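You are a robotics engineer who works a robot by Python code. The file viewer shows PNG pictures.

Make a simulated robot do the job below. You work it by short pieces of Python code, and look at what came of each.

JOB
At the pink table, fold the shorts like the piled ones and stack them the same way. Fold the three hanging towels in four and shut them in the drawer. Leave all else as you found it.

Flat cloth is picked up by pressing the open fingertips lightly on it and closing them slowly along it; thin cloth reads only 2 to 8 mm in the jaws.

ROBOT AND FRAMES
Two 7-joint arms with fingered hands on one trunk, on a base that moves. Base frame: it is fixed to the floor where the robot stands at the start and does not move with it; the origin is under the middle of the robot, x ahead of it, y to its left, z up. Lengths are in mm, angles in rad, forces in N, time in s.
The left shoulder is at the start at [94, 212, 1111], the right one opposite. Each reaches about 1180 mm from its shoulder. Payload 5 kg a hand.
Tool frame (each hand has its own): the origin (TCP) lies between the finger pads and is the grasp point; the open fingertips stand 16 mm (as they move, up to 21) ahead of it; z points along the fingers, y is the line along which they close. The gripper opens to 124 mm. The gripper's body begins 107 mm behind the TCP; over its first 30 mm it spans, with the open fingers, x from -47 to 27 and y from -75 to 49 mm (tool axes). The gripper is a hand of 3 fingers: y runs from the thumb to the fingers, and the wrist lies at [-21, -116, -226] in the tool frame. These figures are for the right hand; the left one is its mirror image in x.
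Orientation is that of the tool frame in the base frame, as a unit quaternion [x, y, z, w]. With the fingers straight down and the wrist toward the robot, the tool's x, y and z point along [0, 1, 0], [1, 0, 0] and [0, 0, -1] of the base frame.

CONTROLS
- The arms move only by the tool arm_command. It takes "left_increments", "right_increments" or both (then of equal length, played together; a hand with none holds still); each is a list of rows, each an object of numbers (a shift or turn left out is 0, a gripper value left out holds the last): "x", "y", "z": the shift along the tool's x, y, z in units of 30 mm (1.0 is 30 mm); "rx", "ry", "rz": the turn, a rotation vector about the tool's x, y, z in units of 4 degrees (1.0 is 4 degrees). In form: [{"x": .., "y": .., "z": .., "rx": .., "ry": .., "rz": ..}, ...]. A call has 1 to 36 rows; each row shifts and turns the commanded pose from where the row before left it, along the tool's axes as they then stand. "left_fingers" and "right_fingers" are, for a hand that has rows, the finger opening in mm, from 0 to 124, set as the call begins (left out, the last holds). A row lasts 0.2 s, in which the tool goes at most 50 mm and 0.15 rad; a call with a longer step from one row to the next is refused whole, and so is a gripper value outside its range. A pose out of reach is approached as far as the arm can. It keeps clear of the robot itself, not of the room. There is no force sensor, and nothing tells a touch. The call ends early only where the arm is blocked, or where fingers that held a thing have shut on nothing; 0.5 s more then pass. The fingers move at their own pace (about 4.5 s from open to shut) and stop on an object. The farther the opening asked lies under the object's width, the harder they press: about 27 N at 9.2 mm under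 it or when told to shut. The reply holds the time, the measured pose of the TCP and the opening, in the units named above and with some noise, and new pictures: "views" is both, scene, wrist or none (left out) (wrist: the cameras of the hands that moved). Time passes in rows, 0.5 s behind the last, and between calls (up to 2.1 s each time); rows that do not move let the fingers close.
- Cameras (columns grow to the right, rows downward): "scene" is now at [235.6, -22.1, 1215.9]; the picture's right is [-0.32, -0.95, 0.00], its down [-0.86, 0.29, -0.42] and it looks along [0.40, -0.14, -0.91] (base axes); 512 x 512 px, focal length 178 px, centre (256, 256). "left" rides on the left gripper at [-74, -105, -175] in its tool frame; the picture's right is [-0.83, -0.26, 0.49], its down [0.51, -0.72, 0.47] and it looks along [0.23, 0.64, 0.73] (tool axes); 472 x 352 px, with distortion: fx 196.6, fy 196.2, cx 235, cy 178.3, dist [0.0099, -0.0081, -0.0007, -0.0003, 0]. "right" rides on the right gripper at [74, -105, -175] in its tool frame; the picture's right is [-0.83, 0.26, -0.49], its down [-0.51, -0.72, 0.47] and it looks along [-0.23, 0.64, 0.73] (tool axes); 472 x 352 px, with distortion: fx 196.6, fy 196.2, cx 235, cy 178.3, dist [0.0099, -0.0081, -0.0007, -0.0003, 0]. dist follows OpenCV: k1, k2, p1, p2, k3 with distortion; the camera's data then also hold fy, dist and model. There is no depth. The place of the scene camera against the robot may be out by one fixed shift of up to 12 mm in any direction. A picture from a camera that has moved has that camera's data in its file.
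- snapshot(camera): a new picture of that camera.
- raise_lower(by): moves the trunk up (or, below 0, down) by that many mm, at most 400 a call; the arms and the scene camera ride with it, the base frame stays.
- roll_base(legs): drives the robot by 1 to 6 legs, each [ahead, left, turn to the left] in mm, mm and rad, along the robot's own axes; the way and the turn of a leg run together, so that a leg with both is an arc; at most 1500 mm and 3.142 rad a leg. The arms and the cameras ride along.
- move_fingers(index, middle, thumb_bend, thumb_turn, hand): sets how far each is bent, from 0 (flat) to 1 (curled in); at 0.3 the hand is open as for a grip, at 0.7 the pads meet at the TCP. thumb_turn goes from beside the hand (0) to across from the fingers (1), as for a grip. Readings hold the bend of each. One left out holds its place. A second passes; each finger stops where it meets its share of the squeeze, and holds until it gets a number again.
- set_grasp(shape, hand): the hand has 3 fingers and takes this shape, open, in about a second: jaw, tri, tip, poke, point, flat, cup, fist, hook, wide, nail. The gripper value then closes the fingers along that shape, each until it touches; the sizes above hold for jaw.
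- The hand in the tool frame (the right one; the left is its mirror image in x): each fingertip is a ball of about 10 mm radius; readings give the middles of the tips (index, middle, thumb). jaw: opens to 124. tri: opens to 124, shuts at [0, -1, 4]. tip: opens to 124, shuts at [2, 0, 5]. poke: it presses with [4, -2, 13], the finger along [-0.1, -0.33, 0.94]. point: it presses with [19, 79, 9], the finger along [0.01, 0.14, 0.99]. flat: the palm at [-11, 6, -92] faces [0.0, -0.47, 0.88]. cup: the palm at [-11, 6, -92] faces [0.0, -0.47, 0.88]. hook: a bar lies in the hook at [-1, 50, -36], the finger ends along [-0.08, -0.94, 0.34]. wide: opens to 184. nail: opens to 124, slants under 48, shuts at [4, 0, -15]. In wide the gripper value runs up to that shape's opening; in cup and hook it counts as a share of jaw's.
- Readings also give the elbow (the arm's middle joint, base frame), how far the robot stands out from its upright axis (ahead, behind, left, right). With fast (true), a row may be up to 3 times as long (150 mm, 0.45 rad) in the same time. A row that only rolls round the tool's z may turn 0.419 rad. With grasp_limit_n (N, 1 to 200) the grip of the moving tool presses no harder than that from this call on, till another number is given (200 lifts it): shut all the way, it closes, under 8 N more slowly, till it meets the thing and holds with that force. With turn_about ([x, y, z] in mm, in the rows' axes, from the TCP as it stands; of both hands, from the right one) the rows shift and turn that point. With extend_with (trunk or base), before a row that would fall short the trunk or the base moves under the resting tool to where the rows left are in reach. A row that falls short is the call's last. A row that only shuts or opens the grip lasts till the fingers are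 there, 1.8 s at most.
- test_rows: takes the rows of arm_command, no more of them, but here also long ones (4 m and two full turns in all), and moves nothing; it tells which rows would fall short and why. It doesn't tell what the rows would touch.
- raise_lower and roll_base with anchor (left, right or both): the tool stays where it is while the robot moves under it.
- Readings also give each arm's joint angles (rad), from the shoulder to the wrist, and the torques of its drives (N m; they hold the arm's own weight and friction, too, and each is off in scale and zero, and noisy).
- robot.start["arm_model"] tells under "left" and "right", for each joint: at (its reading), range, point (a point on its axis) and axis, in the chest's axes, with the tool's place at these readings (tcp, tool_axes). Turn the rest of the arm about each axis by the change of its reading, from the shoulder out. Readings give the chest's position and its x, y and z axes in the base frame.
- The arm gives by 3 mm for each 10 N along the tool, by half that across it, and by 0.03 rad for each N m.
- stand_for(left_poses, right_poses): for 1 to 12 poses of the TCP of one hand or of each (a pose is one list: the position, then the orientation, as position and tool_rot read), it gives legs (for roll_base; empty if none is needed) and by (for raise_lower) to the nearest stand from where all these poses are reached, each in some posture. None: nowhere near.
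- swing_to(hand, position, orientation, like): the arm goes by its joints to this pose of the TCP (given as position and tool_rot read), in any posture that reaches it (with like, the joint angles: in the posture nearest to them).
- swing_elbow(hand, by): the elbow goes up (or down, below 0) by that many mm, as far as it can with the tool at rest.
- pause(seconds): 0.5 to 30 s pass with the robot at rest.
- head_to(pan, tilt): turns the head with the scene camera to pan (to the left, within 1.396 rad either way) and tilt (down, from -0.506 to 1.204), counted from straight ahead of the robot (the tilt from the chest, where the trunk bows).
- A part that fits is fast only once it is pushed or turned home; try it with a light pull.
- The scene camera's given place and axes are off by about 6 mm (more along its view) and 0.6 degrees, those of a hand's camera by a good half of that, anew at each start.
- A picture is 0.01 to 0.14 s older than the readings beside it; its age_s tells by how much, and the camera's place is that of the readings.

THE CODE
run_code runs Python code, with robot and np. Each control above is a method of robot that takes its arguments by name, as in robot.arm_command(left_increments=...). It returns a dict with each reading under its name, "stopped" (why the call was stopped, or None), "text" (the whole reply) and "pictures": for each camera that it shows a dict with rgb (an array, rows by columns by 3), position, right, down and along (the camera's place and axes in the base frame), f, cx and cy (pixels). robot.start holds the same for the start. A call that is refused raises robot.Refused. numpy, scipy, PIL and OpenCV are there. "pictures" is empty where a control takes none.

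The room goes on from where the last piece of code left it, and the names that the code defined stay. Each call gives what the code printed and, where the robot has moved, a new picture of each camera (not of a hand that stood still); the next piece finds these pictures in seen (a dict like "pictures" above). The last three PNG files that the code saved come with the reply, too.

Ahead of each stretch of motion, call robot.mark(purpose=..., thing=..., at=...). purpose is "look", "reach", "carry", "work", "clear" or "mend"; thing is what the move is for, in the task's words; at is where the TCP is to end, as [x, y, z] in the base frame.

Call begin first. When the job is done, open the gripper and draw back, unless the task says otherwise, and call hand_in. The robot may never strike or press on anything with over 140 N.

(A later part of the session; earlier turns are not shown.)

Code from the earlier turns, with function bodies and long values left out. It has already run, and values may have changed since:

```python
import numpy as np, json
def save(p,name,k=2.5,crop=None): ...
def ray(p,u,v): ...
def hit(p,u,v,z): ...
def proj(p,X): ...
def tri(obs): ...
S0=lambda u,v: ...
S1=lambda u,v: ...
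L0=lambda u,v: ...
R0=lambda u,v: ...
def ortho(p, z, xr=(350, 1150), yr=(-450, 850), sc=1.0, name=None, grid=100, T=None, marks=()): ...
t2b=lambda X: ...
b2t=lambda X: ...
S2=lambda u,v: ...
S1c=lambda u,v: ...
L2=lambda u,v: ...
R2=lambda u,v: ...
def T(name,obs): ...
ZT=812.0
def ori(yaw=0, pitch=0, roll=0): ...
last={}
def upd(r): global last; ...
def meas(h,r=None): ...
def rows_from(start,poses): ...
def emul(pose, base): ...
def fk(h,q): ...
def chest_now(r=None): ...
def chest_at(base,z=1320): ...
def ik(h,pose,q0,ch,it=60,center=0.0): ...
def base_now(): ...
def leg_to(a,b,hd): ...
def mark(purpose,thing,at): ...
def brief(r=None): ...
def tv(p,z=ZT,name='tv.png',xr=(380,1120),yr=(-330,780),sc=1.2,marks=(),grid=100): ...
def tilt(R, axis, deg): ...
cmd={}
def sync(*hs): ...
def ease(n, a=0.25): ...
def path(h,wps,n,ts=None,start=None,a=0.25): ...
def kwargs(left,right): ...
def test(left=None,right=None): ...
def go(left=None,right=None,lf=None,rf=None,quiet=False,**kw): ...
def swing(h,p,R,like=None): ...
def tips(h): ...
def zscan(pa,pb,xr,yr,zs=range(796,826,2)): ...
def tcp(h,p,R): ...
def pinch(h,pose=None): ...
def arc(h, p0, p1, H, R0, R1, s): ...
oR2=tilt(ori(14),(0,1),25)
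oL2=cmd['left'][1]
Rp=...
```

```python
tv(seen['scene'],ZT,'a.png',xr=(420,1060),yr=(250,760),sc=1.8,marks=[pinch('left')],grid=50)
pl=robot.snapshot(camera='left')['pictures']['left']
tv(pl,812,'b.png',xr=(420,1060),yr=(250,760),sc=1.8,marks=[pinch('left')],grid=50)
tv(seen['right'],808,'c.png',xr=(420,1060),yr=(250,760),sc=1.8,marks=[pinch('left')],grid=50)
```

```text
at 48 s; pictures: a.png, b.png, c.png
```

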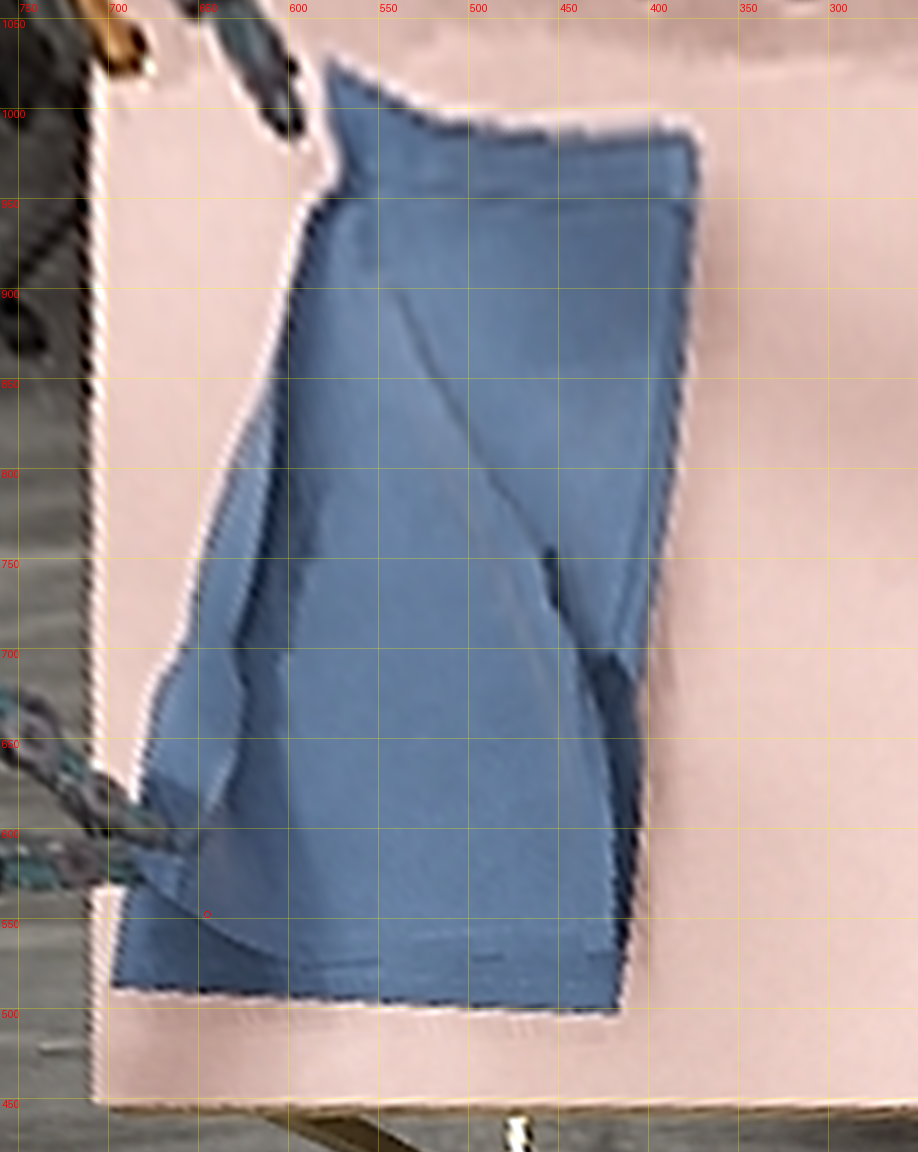

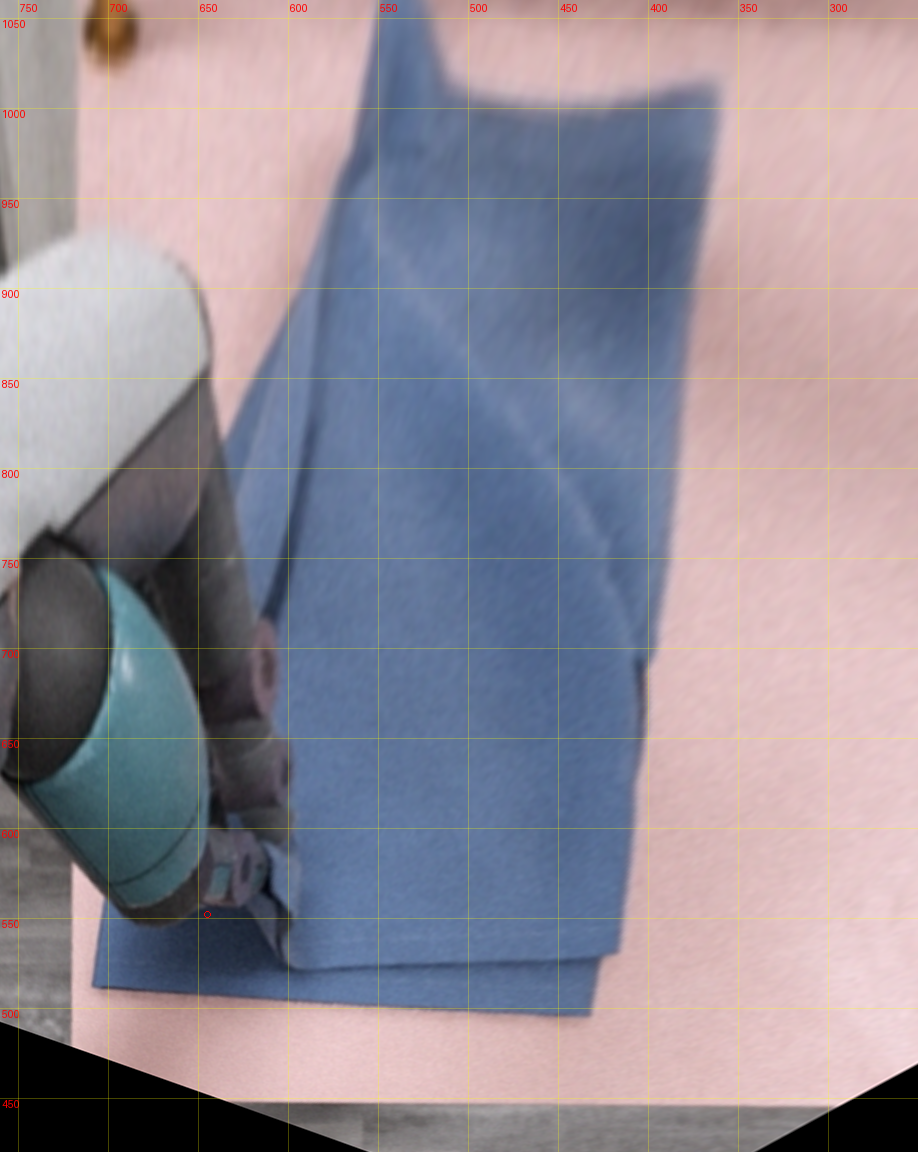

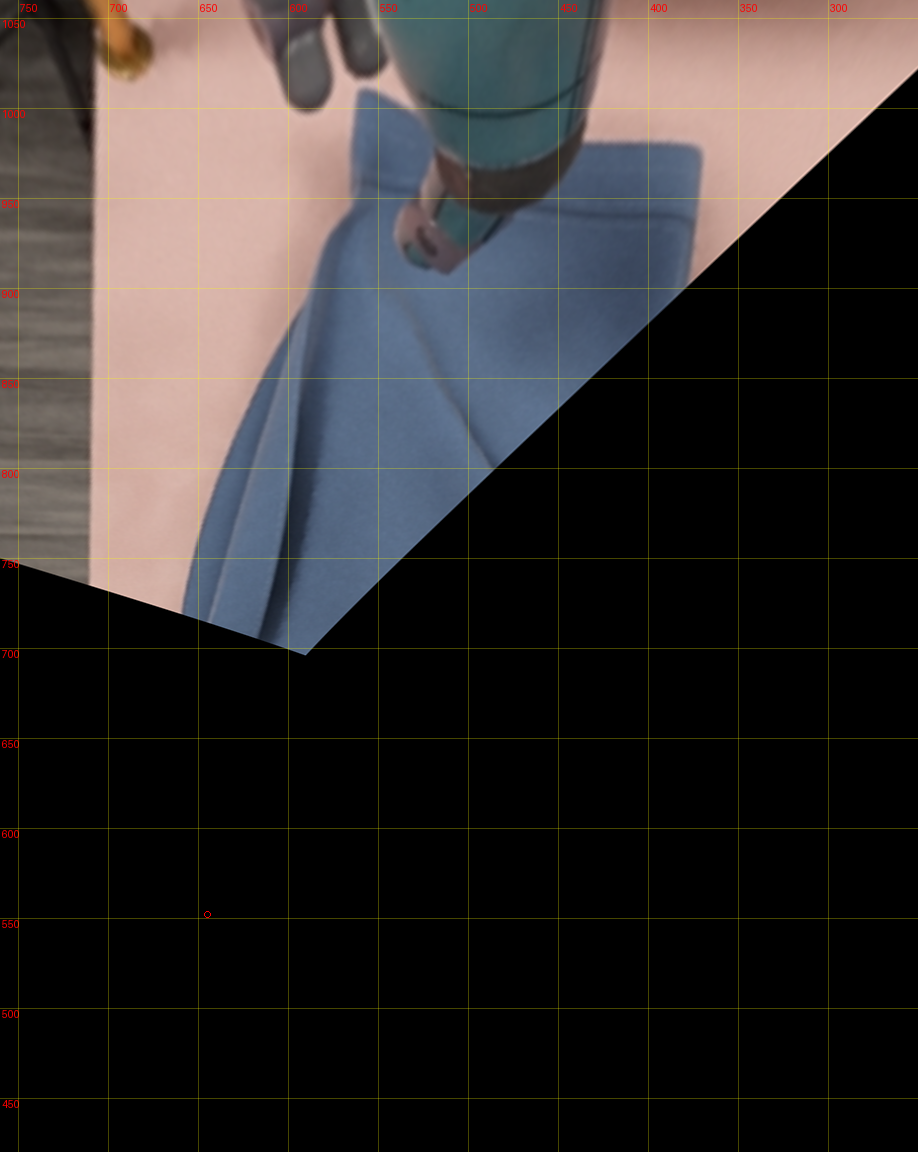

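```python
mark('work','shorts, lay the leg on the other',(545,682,836))
oL3=tilt(ori(-5),(0,1),40)
go(left=path('left',[tcp('left',(530,665,862),oL2),tcp('left',(533,682,832),oL3)],9))
save(robot.snapshot(camera='left')['pictures']['left'],'b.png',4,(110,40,440,350))
tv(robot.snapshot(camera='scene')['pictures']['scene'],ZT+6,'a.png',xr=(420,1060),yr=(250,760),sc=1.8,marks=[pinch('left')],grid=50)
```

```text
left at [542.7 679.6 836.4] err [-1.  -1.3 -0.4] rot err [0.1 0.1 0. ] w 0.0 tips [[-8.9, -2.2, 2.7], [15.4, -4.6, 1.1], [1.5, -17.7, 2.3]] tq [10.21, 29.18, 14.54, 7.7]
at 51 s; pictures: scene, left, b.png, a.png
```

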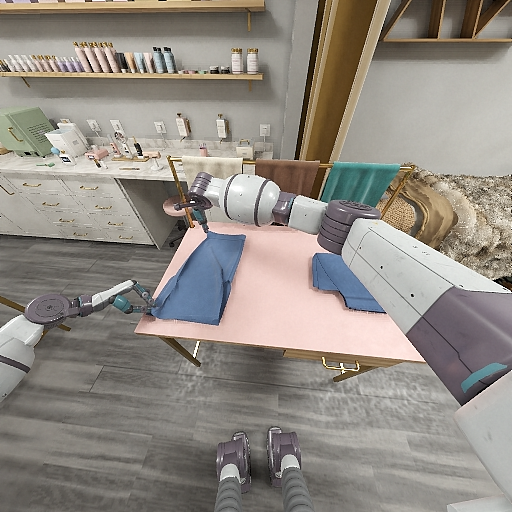

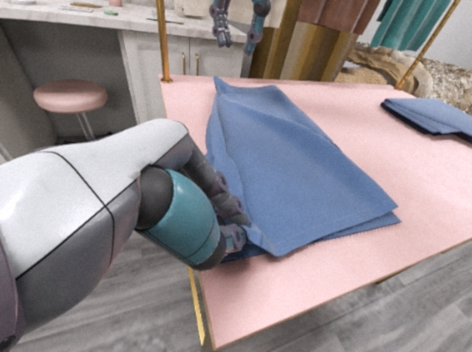

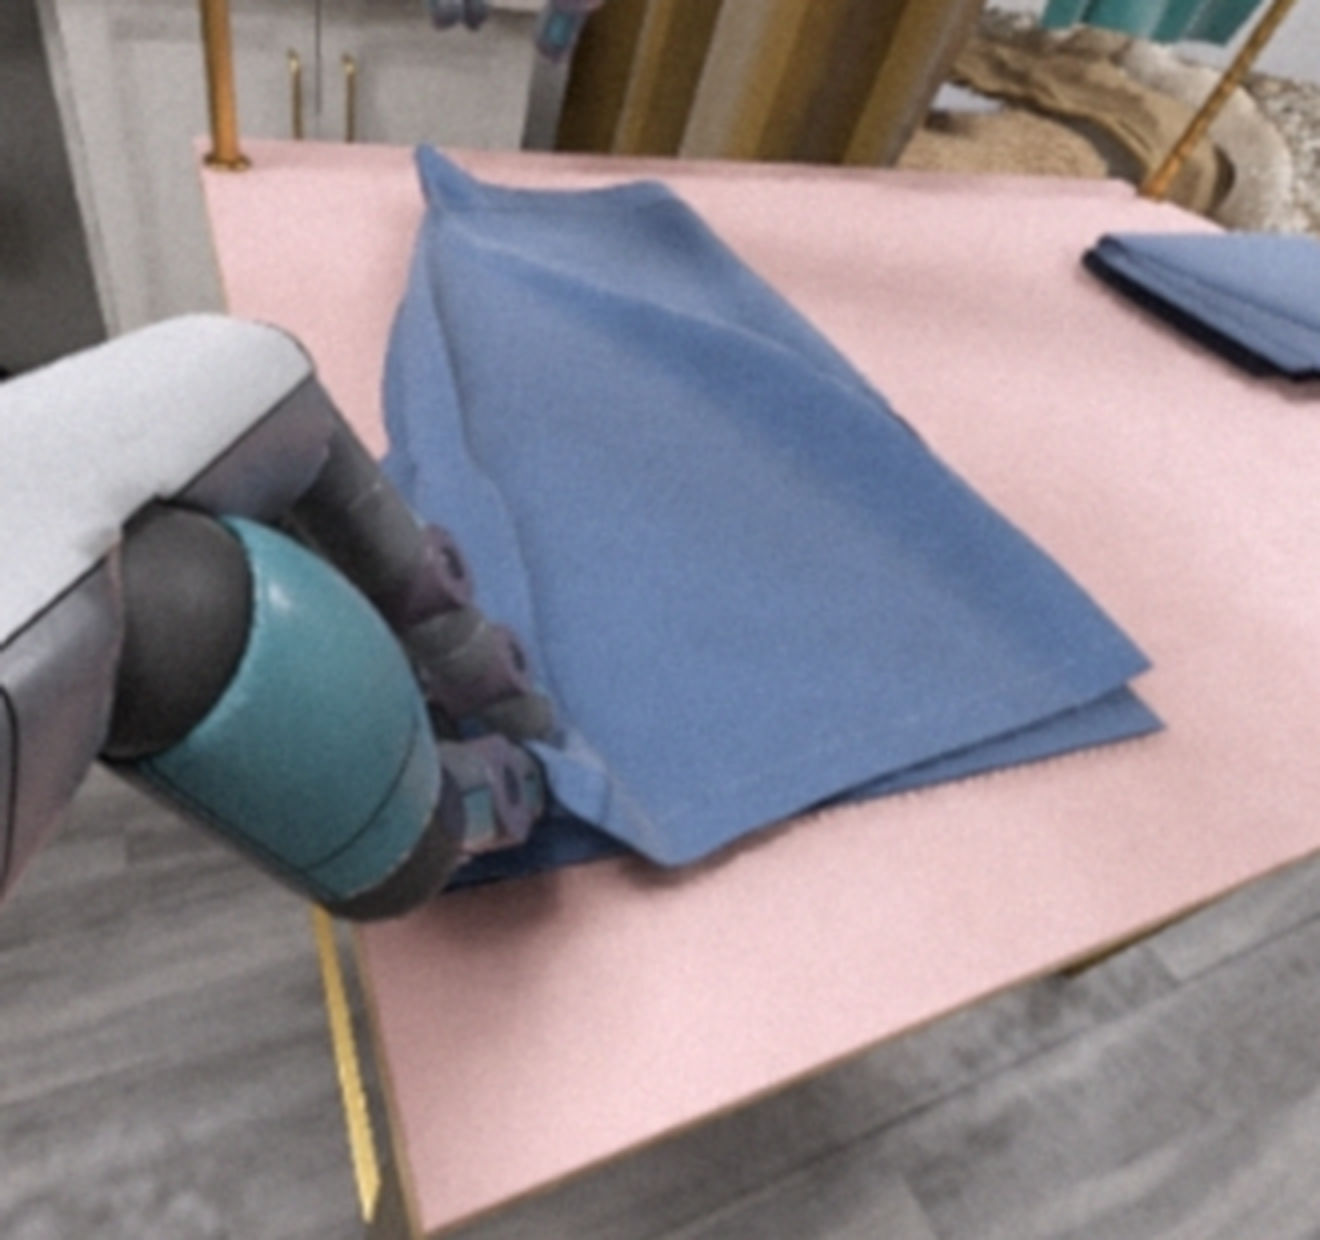

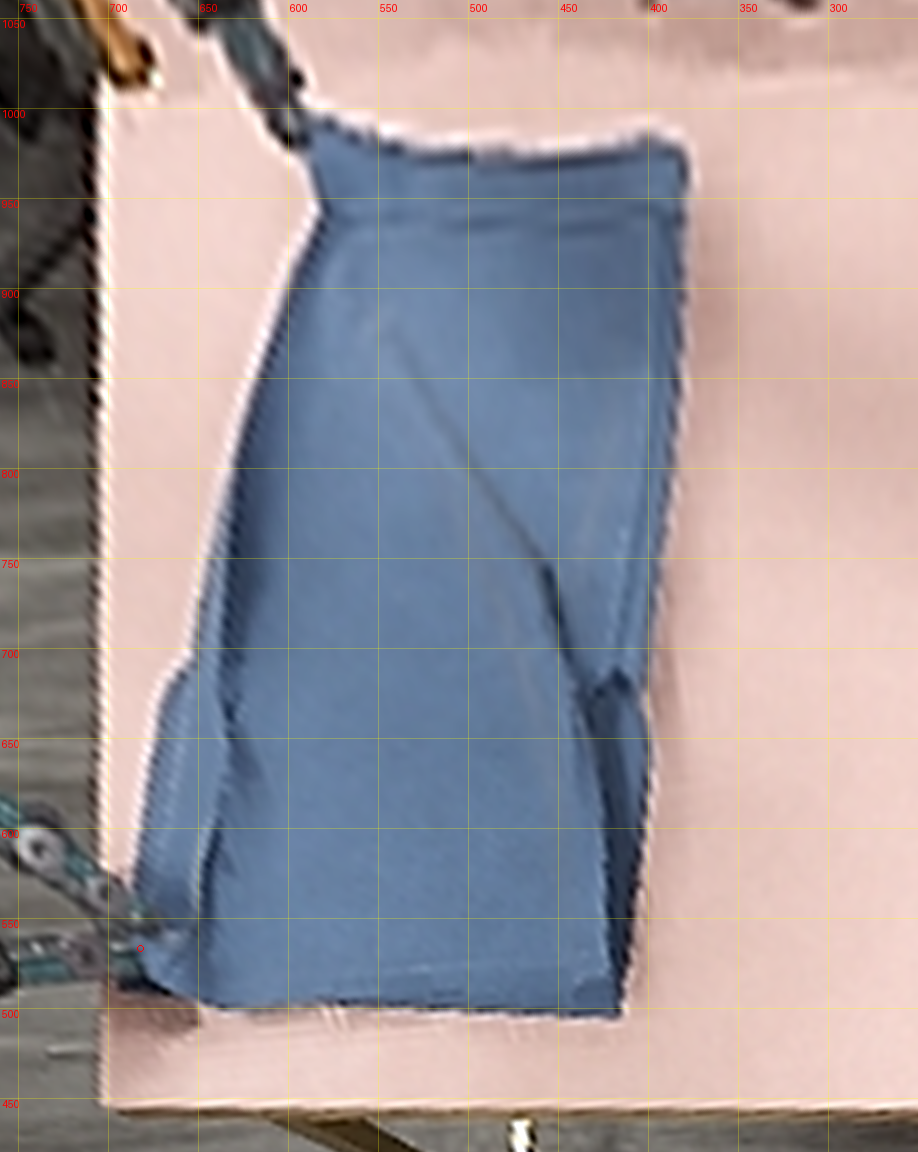

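```python
mark('clear','shorts, hem corner',(560,715,900))
p0=cmd['left'][0]
Lp=[(p0+[0,-1.5*i,0.5*i],oL3) for i in range(1,7)]
Lp+=path('left',[((552,700,850),tilt(ori(-8),(0,1),34)),((575,720,915),tilt(ori(-15),(0,1),20))],9,start=Lp[-1])
go(left=Lp,lf=50)
save(robot.snapshot(camera='left')['pictures']['left'],'b.png',4,(110,40,440,350))
tv(robot.snapshot(camera='scene')['pictures']['scene'],ZT+6,'a.png',xr=(420,1060),yr=(250,760),sc=1.8,grid=50)
```

```text
left at [573.6 718.9 914.5] err [-1.4 -1.1 -0.5] rot err [-0.1 -0.1  0.3] w 47.9 tips [[-9.1, 34.2, 4.7], [14.5, 34.9, 5.2], [0.4, -35.8, 4.2]] tq [14.4, 31.02, 16.55, 5.17]
at 54 s; pictures: scene, left, b.png, a.png
```

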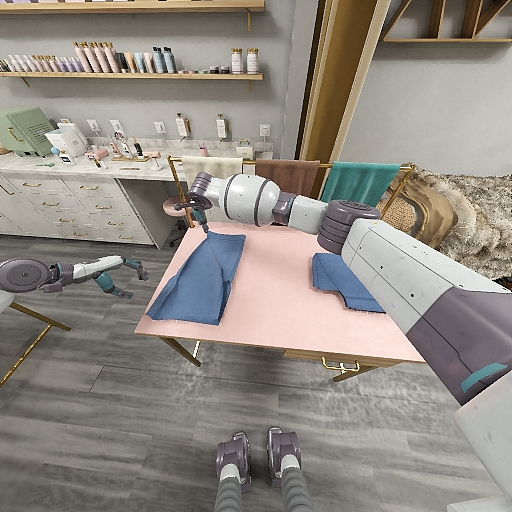

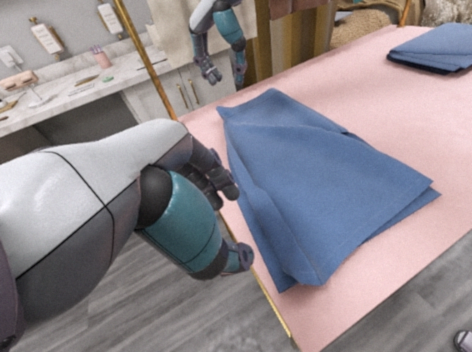

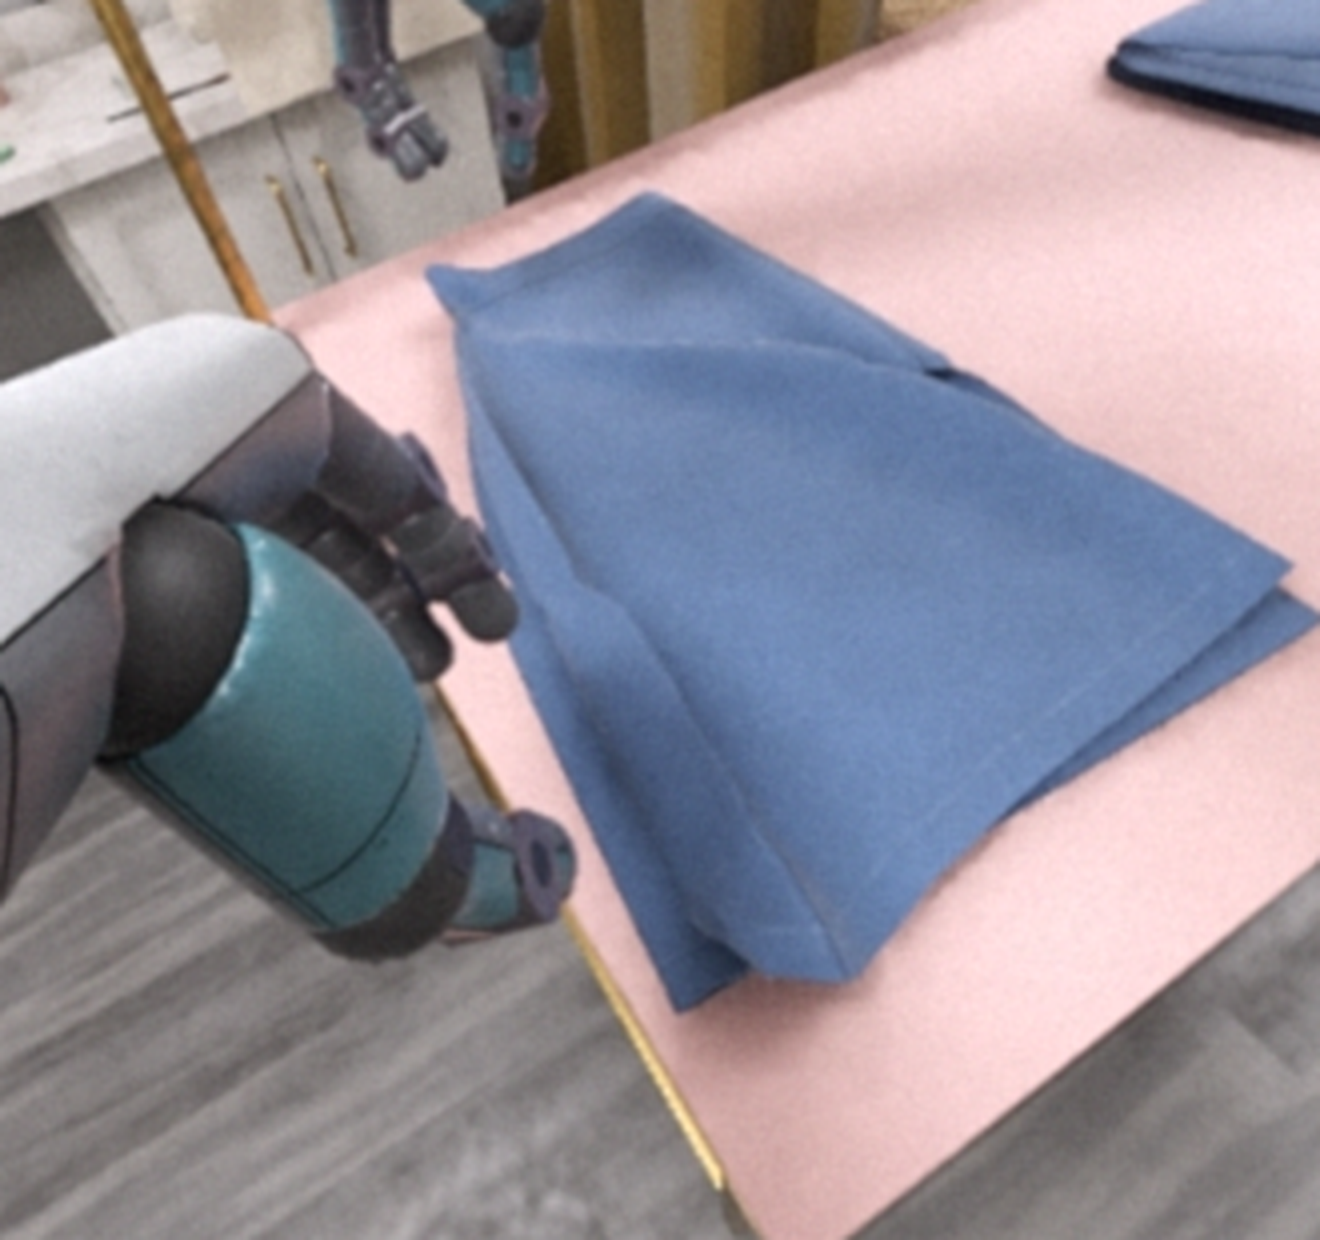

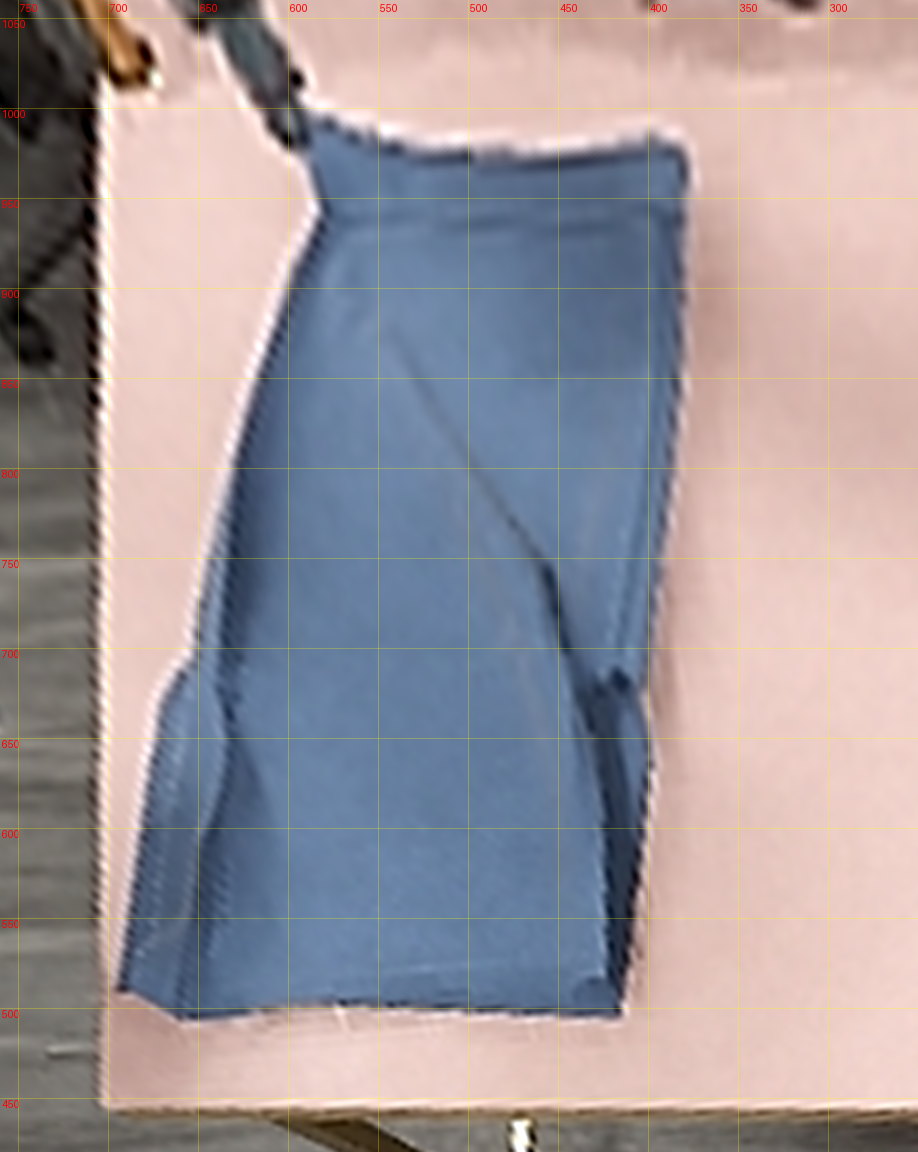

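```python
pl=seen['left'];ps=seen['scene']
def from_tv(p,z,U,V,xr=(420,1060),yr=(250,760),sc=1.8):
    u,v=proj(p,t2b([xr[1]-V/sc,yr[1]-U/sc,z]));return (p,float(u),float(v))
LC=lambda u,v:(pl,110+u/4-.37,40+v/4-.37)
T('seam hem',[LC(848,978),from_tv(ps,818,180,1020)])
T('seam notch',[LC(622,605),from_tv(ps,818,225,745)])
T('low hem outer',[LC(680,1013),from_tv(ps,818,117,988)])
T('top hem inner',[LC(1294,568),from_tv(ps,818,603,975)])
T('low hem inner',[LC(1318,620),from_tv(ps,818,621,1017)])
T('waist corner',[LC(428,268),from_tv(ps,818,306,115)])
T('waist fold',[LC(650,193),from_tv(ps,818,675,142)])
T('crotch',[LC(945,365),from_tv(ps,818,635,680)])
brief()
```

```text
seam hem [553.1 611.3 817.2] table: [493.1 660.6 817.2] [0.5, 0.5]
seam notch [704.2 570.5 821.7] table: [647.4 634.2 821.7] [3.0, 3.0]
low hem outer [580.1 655.3 800.5] table: [515.9 707.  800.5] [1.6, 1.6]
top hem inner [552.7 374.4 819.2] table: [515.  424.8 819.2] [2.7, 2.7]
low hem inner [537.2 371.1 798. ] table: [499.9 420.  798. ] [2.0, 2.0]
waist corner [1017.5  483.9  846.8] table: [967.4 577.5 846.8] [2.8, 2.8]
waist fold [1008.   291.   824.7] table: [976.1 384.6 824.7] [1.7, 1.7]
crotch [718.4 341.3 817.9] table: [683.1 407.4 817.9] [0.7, 0.7]
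t 53.9 stopped None base [ 88.17 232.93   0.19] chest [ 117.18  239.49 1319.9 ]
left [573.6 718.9 914.5] z [ 0.   -0.34 -0.94] y [ 0.97 -0.24  0.09] w 47.9 q [ 0.23  1.2  -0.07  1.95  1.59 -0.83 -0.13] elb [  27.  892. 1136.]
right [898.9 560.1 928.8] z [-0.  0. -1.] y [ 0.86  0.5  -0.  ] w 45.6 q [ 1.6   0.17 -1.42  1.23  0.79 -1.08  0.82] elb [ 633.   78. 1172.]
at 54 s; pictures: none, as the robot has not moved
```

```python
pr=robot.snapshot(camera='right')['pictures']['right']
save(pr,'c.png',6,(130,170,330,352));save(pl,'b.png',10,(200,70,320,160))
for base in [None]:
    for h,L in(('right',[((965,415,822),ori(22)),((720,425,1000),ori(22)),((480,440,835),ori(22,20))]),('left',[((968,540,822),ori(-22)),((720,555,1000),ori(-22)),((480,570,835),ori(-22,20))])):
        q=np.array(last[h+'_joint angles'])
        for pose in L:
            q,e,pts=ik(h,pose,q,chest_now(),center=0.3)
            print(h,pose[0],q,round(e,1),'elbow',pts[3].round(0),'wrist',pts[5].round(0))
```

```text
right (965, 415, 822) [ 1.33  0.29 -1.13  1.18  0.58 -1.04  0.68] 0.0 elbow [ 588.    7. 1069.] wrist [ 866.  352. 1048.]
right (720, 425, 1000) [ 1.54  0.49 -1.35  2.    0.68 -1.52  1.22] 0.0 elbow [ 617.  -76. 1161.] wrist [ 621.  362. 1226.]
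right (480, 440, 835) [ 0.28  0.21 -1.    2.25 -0.64 -1.32  0.76] 0.0 elbow [179. -36. 839.] wrist [ 316.  351. 1007.]
left (968, 540, 822) [ 1.27  0.4  -0.86  1.05  0.97 -0.96 -0.18] 0.0 elbow [ 433.  681. 1061.] wrist [ 869.  603. 1048.]
left (720, 555, 1000) [ 1.26  0.98 -0.96  2.    1.07 -1.14  0.34] 0.0 elbow [ 264.  871. 1153.] wrist [ 621.  618. 1226.]
left (480, 570, 835) [ 0.17  1.42 -0.65  2.33 -0.25 -0.37  1.28] 0.0 elbow [  18.  914. 1215.] wrist [ 316.  659. 1007.]
at 54 s; pictures: c.png, b.png
```

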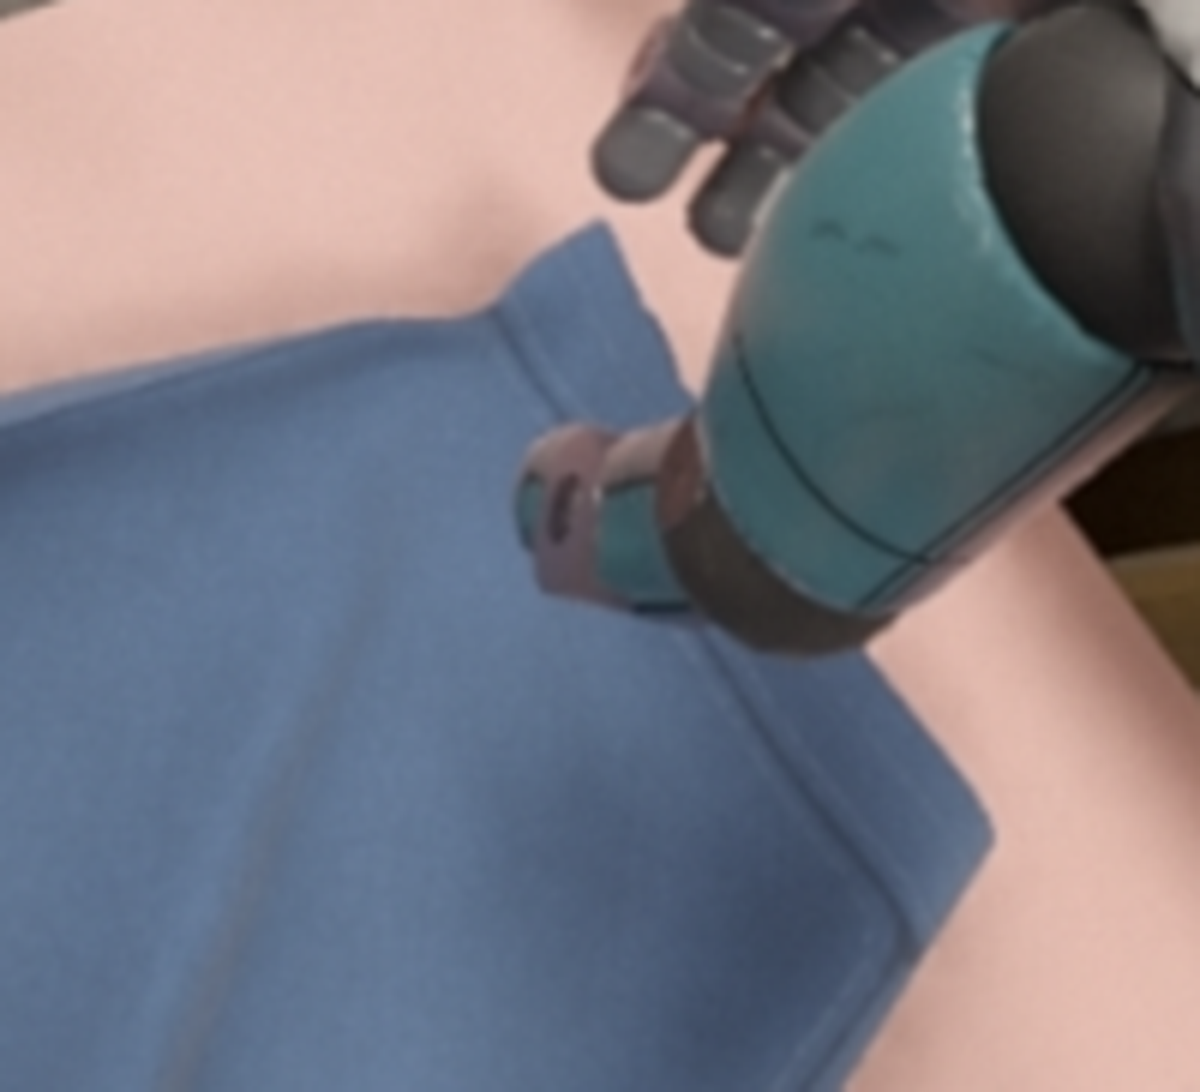

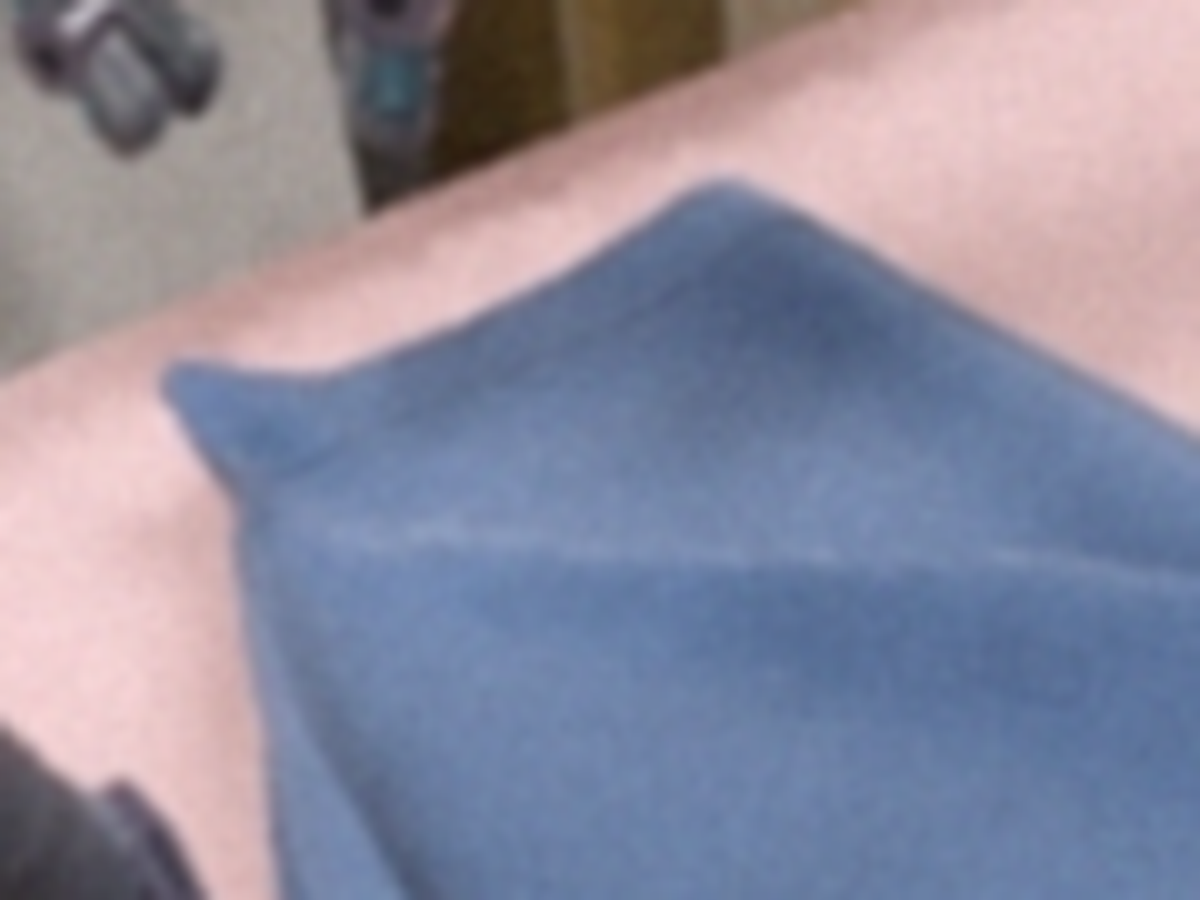

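```python
def lean(R,h,deg): return tilt(R,(0,1 if h=='left' else -1),deg)
oL=lean(ori(-13,-1),'left',6);oR=lean(ori(13,-1),'right',6)
Rp=path('right',[((925,450,900),ori(20)),((947,410,858),oR)],18)
Lp=path('left',[((850,600,935),ori(-18)),((945,540,895),oL),((956,531,858),oL)],18)
if test(Lp,Rp):
    mark('reach','shorts, waistband',(956,531,820))
    go(Lp,Rp,lf=68,rf=68,views='wrist')
    print(tips('left'),tips('right'))
    for h,n in(('left','a.png'),('right','b.png')):
        tv(last['pictures'][h],810,n,xr=(830,1060),yr=(330,630),sc=3.5,marks=np.r_[tips('left'),tips('right')],grid=20)
brief()
```

```text
left_increments 18 max step 37.3 max turn 0.057
right_increments 18 max step 13.4 max turn 0.034
every row is in reach
left at [955.1 530.1 858.5] err [-0.9 -0.9  0.5] rot err [-0.1 -0.   0.3] w 67.7 tips [[-9.4, 41.6, 4.7], [15.5, 44.2, 5.2], [-0.4, -45.0, 4.2]] tq [42.62, 5.71, 12.05, 12.18]
right at [946.5 410.4 856.6] err [-0.5  0.4 -1.4] rot err [-0.2 -0.1  0.2] w 65.6 tips [[9.8, 43.7, 4.5], [-14.3, 43.2, 4.5], [0.5, -43.6, 2.9]] tq [46.34, -0.76, 15.09, 5.18]
[[ 993.58  511.36  855.07]
 [1001.58  534.89  852.01]
 [ 911.1   539.25  854.07]] [[986.7  430.34 853.39]
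 [991.73 406.89 851.  ]
 [903.88 401.16 853.47]]
t 58.0 stopped None base [ 88.17 232.93   0.19] chest [ 116.88  239.46 1320.2 ]
left [955.1 530.1 858.5] z [-0.02 -0.1  -0.99] y [ 0.98 -0.22  0.01] w 67.7 q [ 1.18  0.38 -0.67  1.18  0.83 -1.08  0.02] elb [ 416.  672. 1034.]
right [946.5 410.4 856.6] z [-0.02  0.1  -1.  ] y [0.97 0.23 0.01] w 65.6 q [ 1.49  0.4  -1.4   1.32  0.69 -1.02  1.07] elb [ 614.  -35. 1132.]
at 58 s; pictures: scene, right, left, a.png, b.png
```

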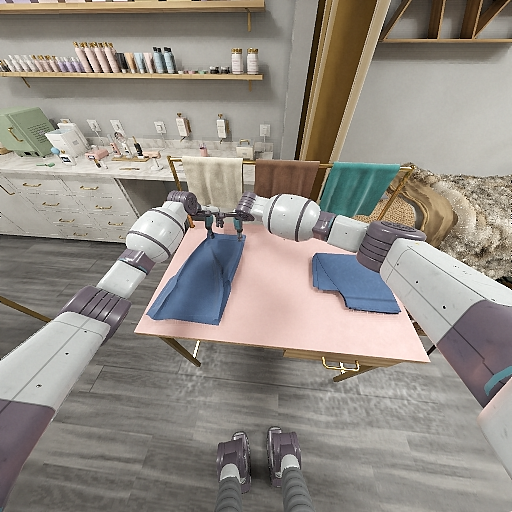

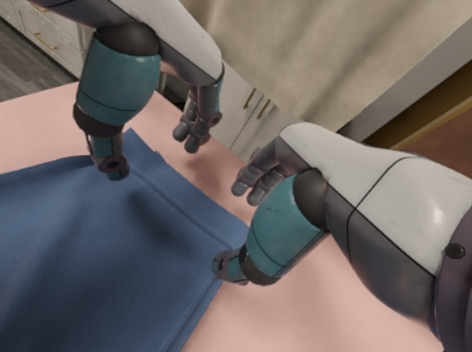

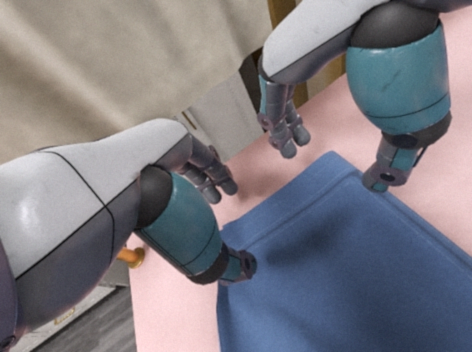

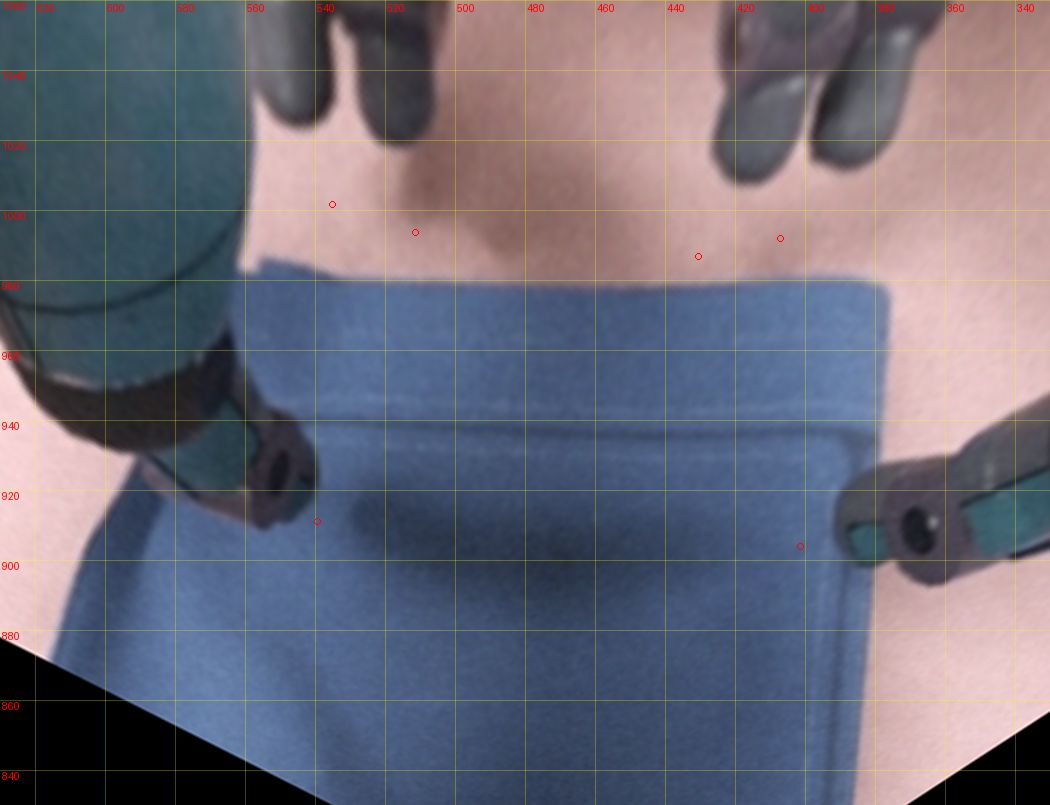

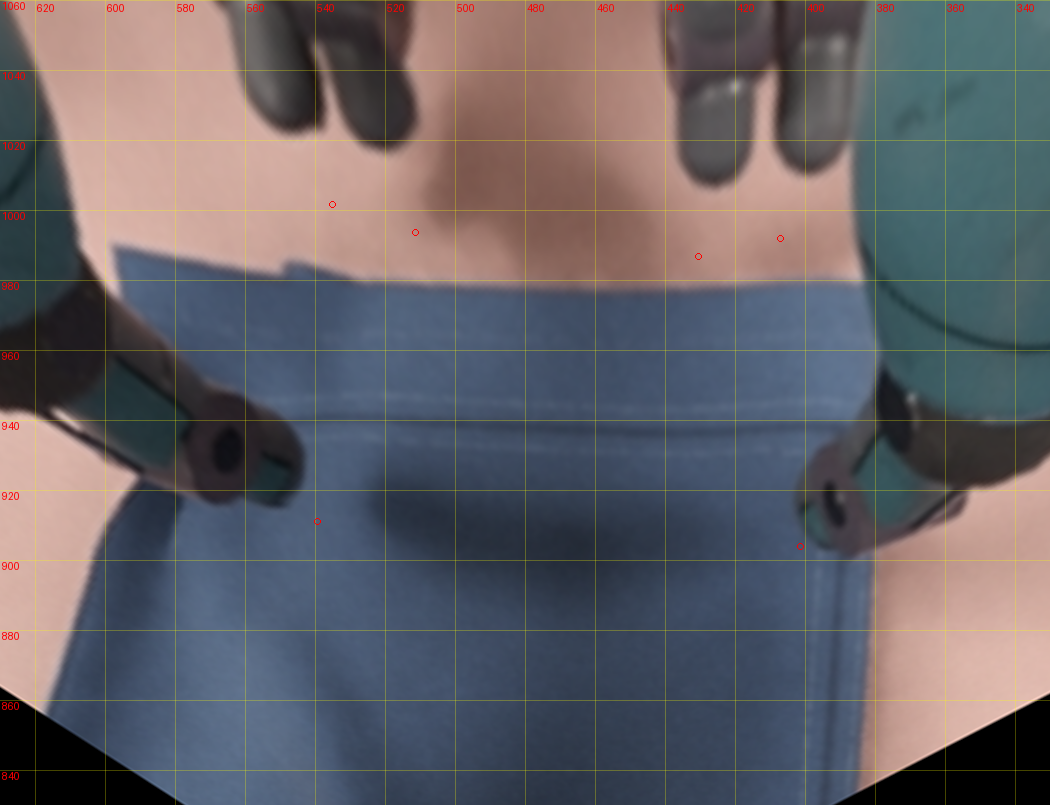

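```python
go(path('left',[((958,532,817),oL)],7),path('right',[((950,415,815.5),oR)],7),views='wrist')
print(tips('left'),tips('right'),last['left_joint torques'],last['right_joint torques'])
save(last['pictures']['left'],'a.png',4,(130,70,430,330));save(last['pictures']['right'],'b.png',4,(40,70,340,330))
```

```text
left at [957.  531.  822.3] err [-1.  -1.   5.3] rot err [-0.1  0.2  0.3] w 68.3 tips [[-9.4, 41.6, 4.7], [15.5, 44.2, 5.2], [-0.4, -45.0, 4.2]] tq [34.04, 5.46, 7.62, 7.89]
right at [948.4 415.2 817.9] err [-1.6  0.2  2.4] rot err [-0.3  0.1  0.6] w 65.6 tips [[9.8, 43.7, 4.5], [-14.3, 43.2, 4.5], [-1.8, -43.9, 3.2]] tq [41.48, -2.89, 12.07, 4.36]
[[ 995.39  512.24  818.76]
 [1003.39  535.76  815.68]
 [ 912.92  540.13  818.  ]] [[988.53 435.38 814.5 ]
 [993.68 411.95 812.15]
 [906.12 403.45 814.42]] [34.04, 5.46, 7.62, 7.89, 0.16, 0.32, -0.02] [41.48, -2.89, 12.07, 4.36, -0.14, 0.34, -0.29]
at 60 s; pictures: scene, right, left, a.png, b.png
```

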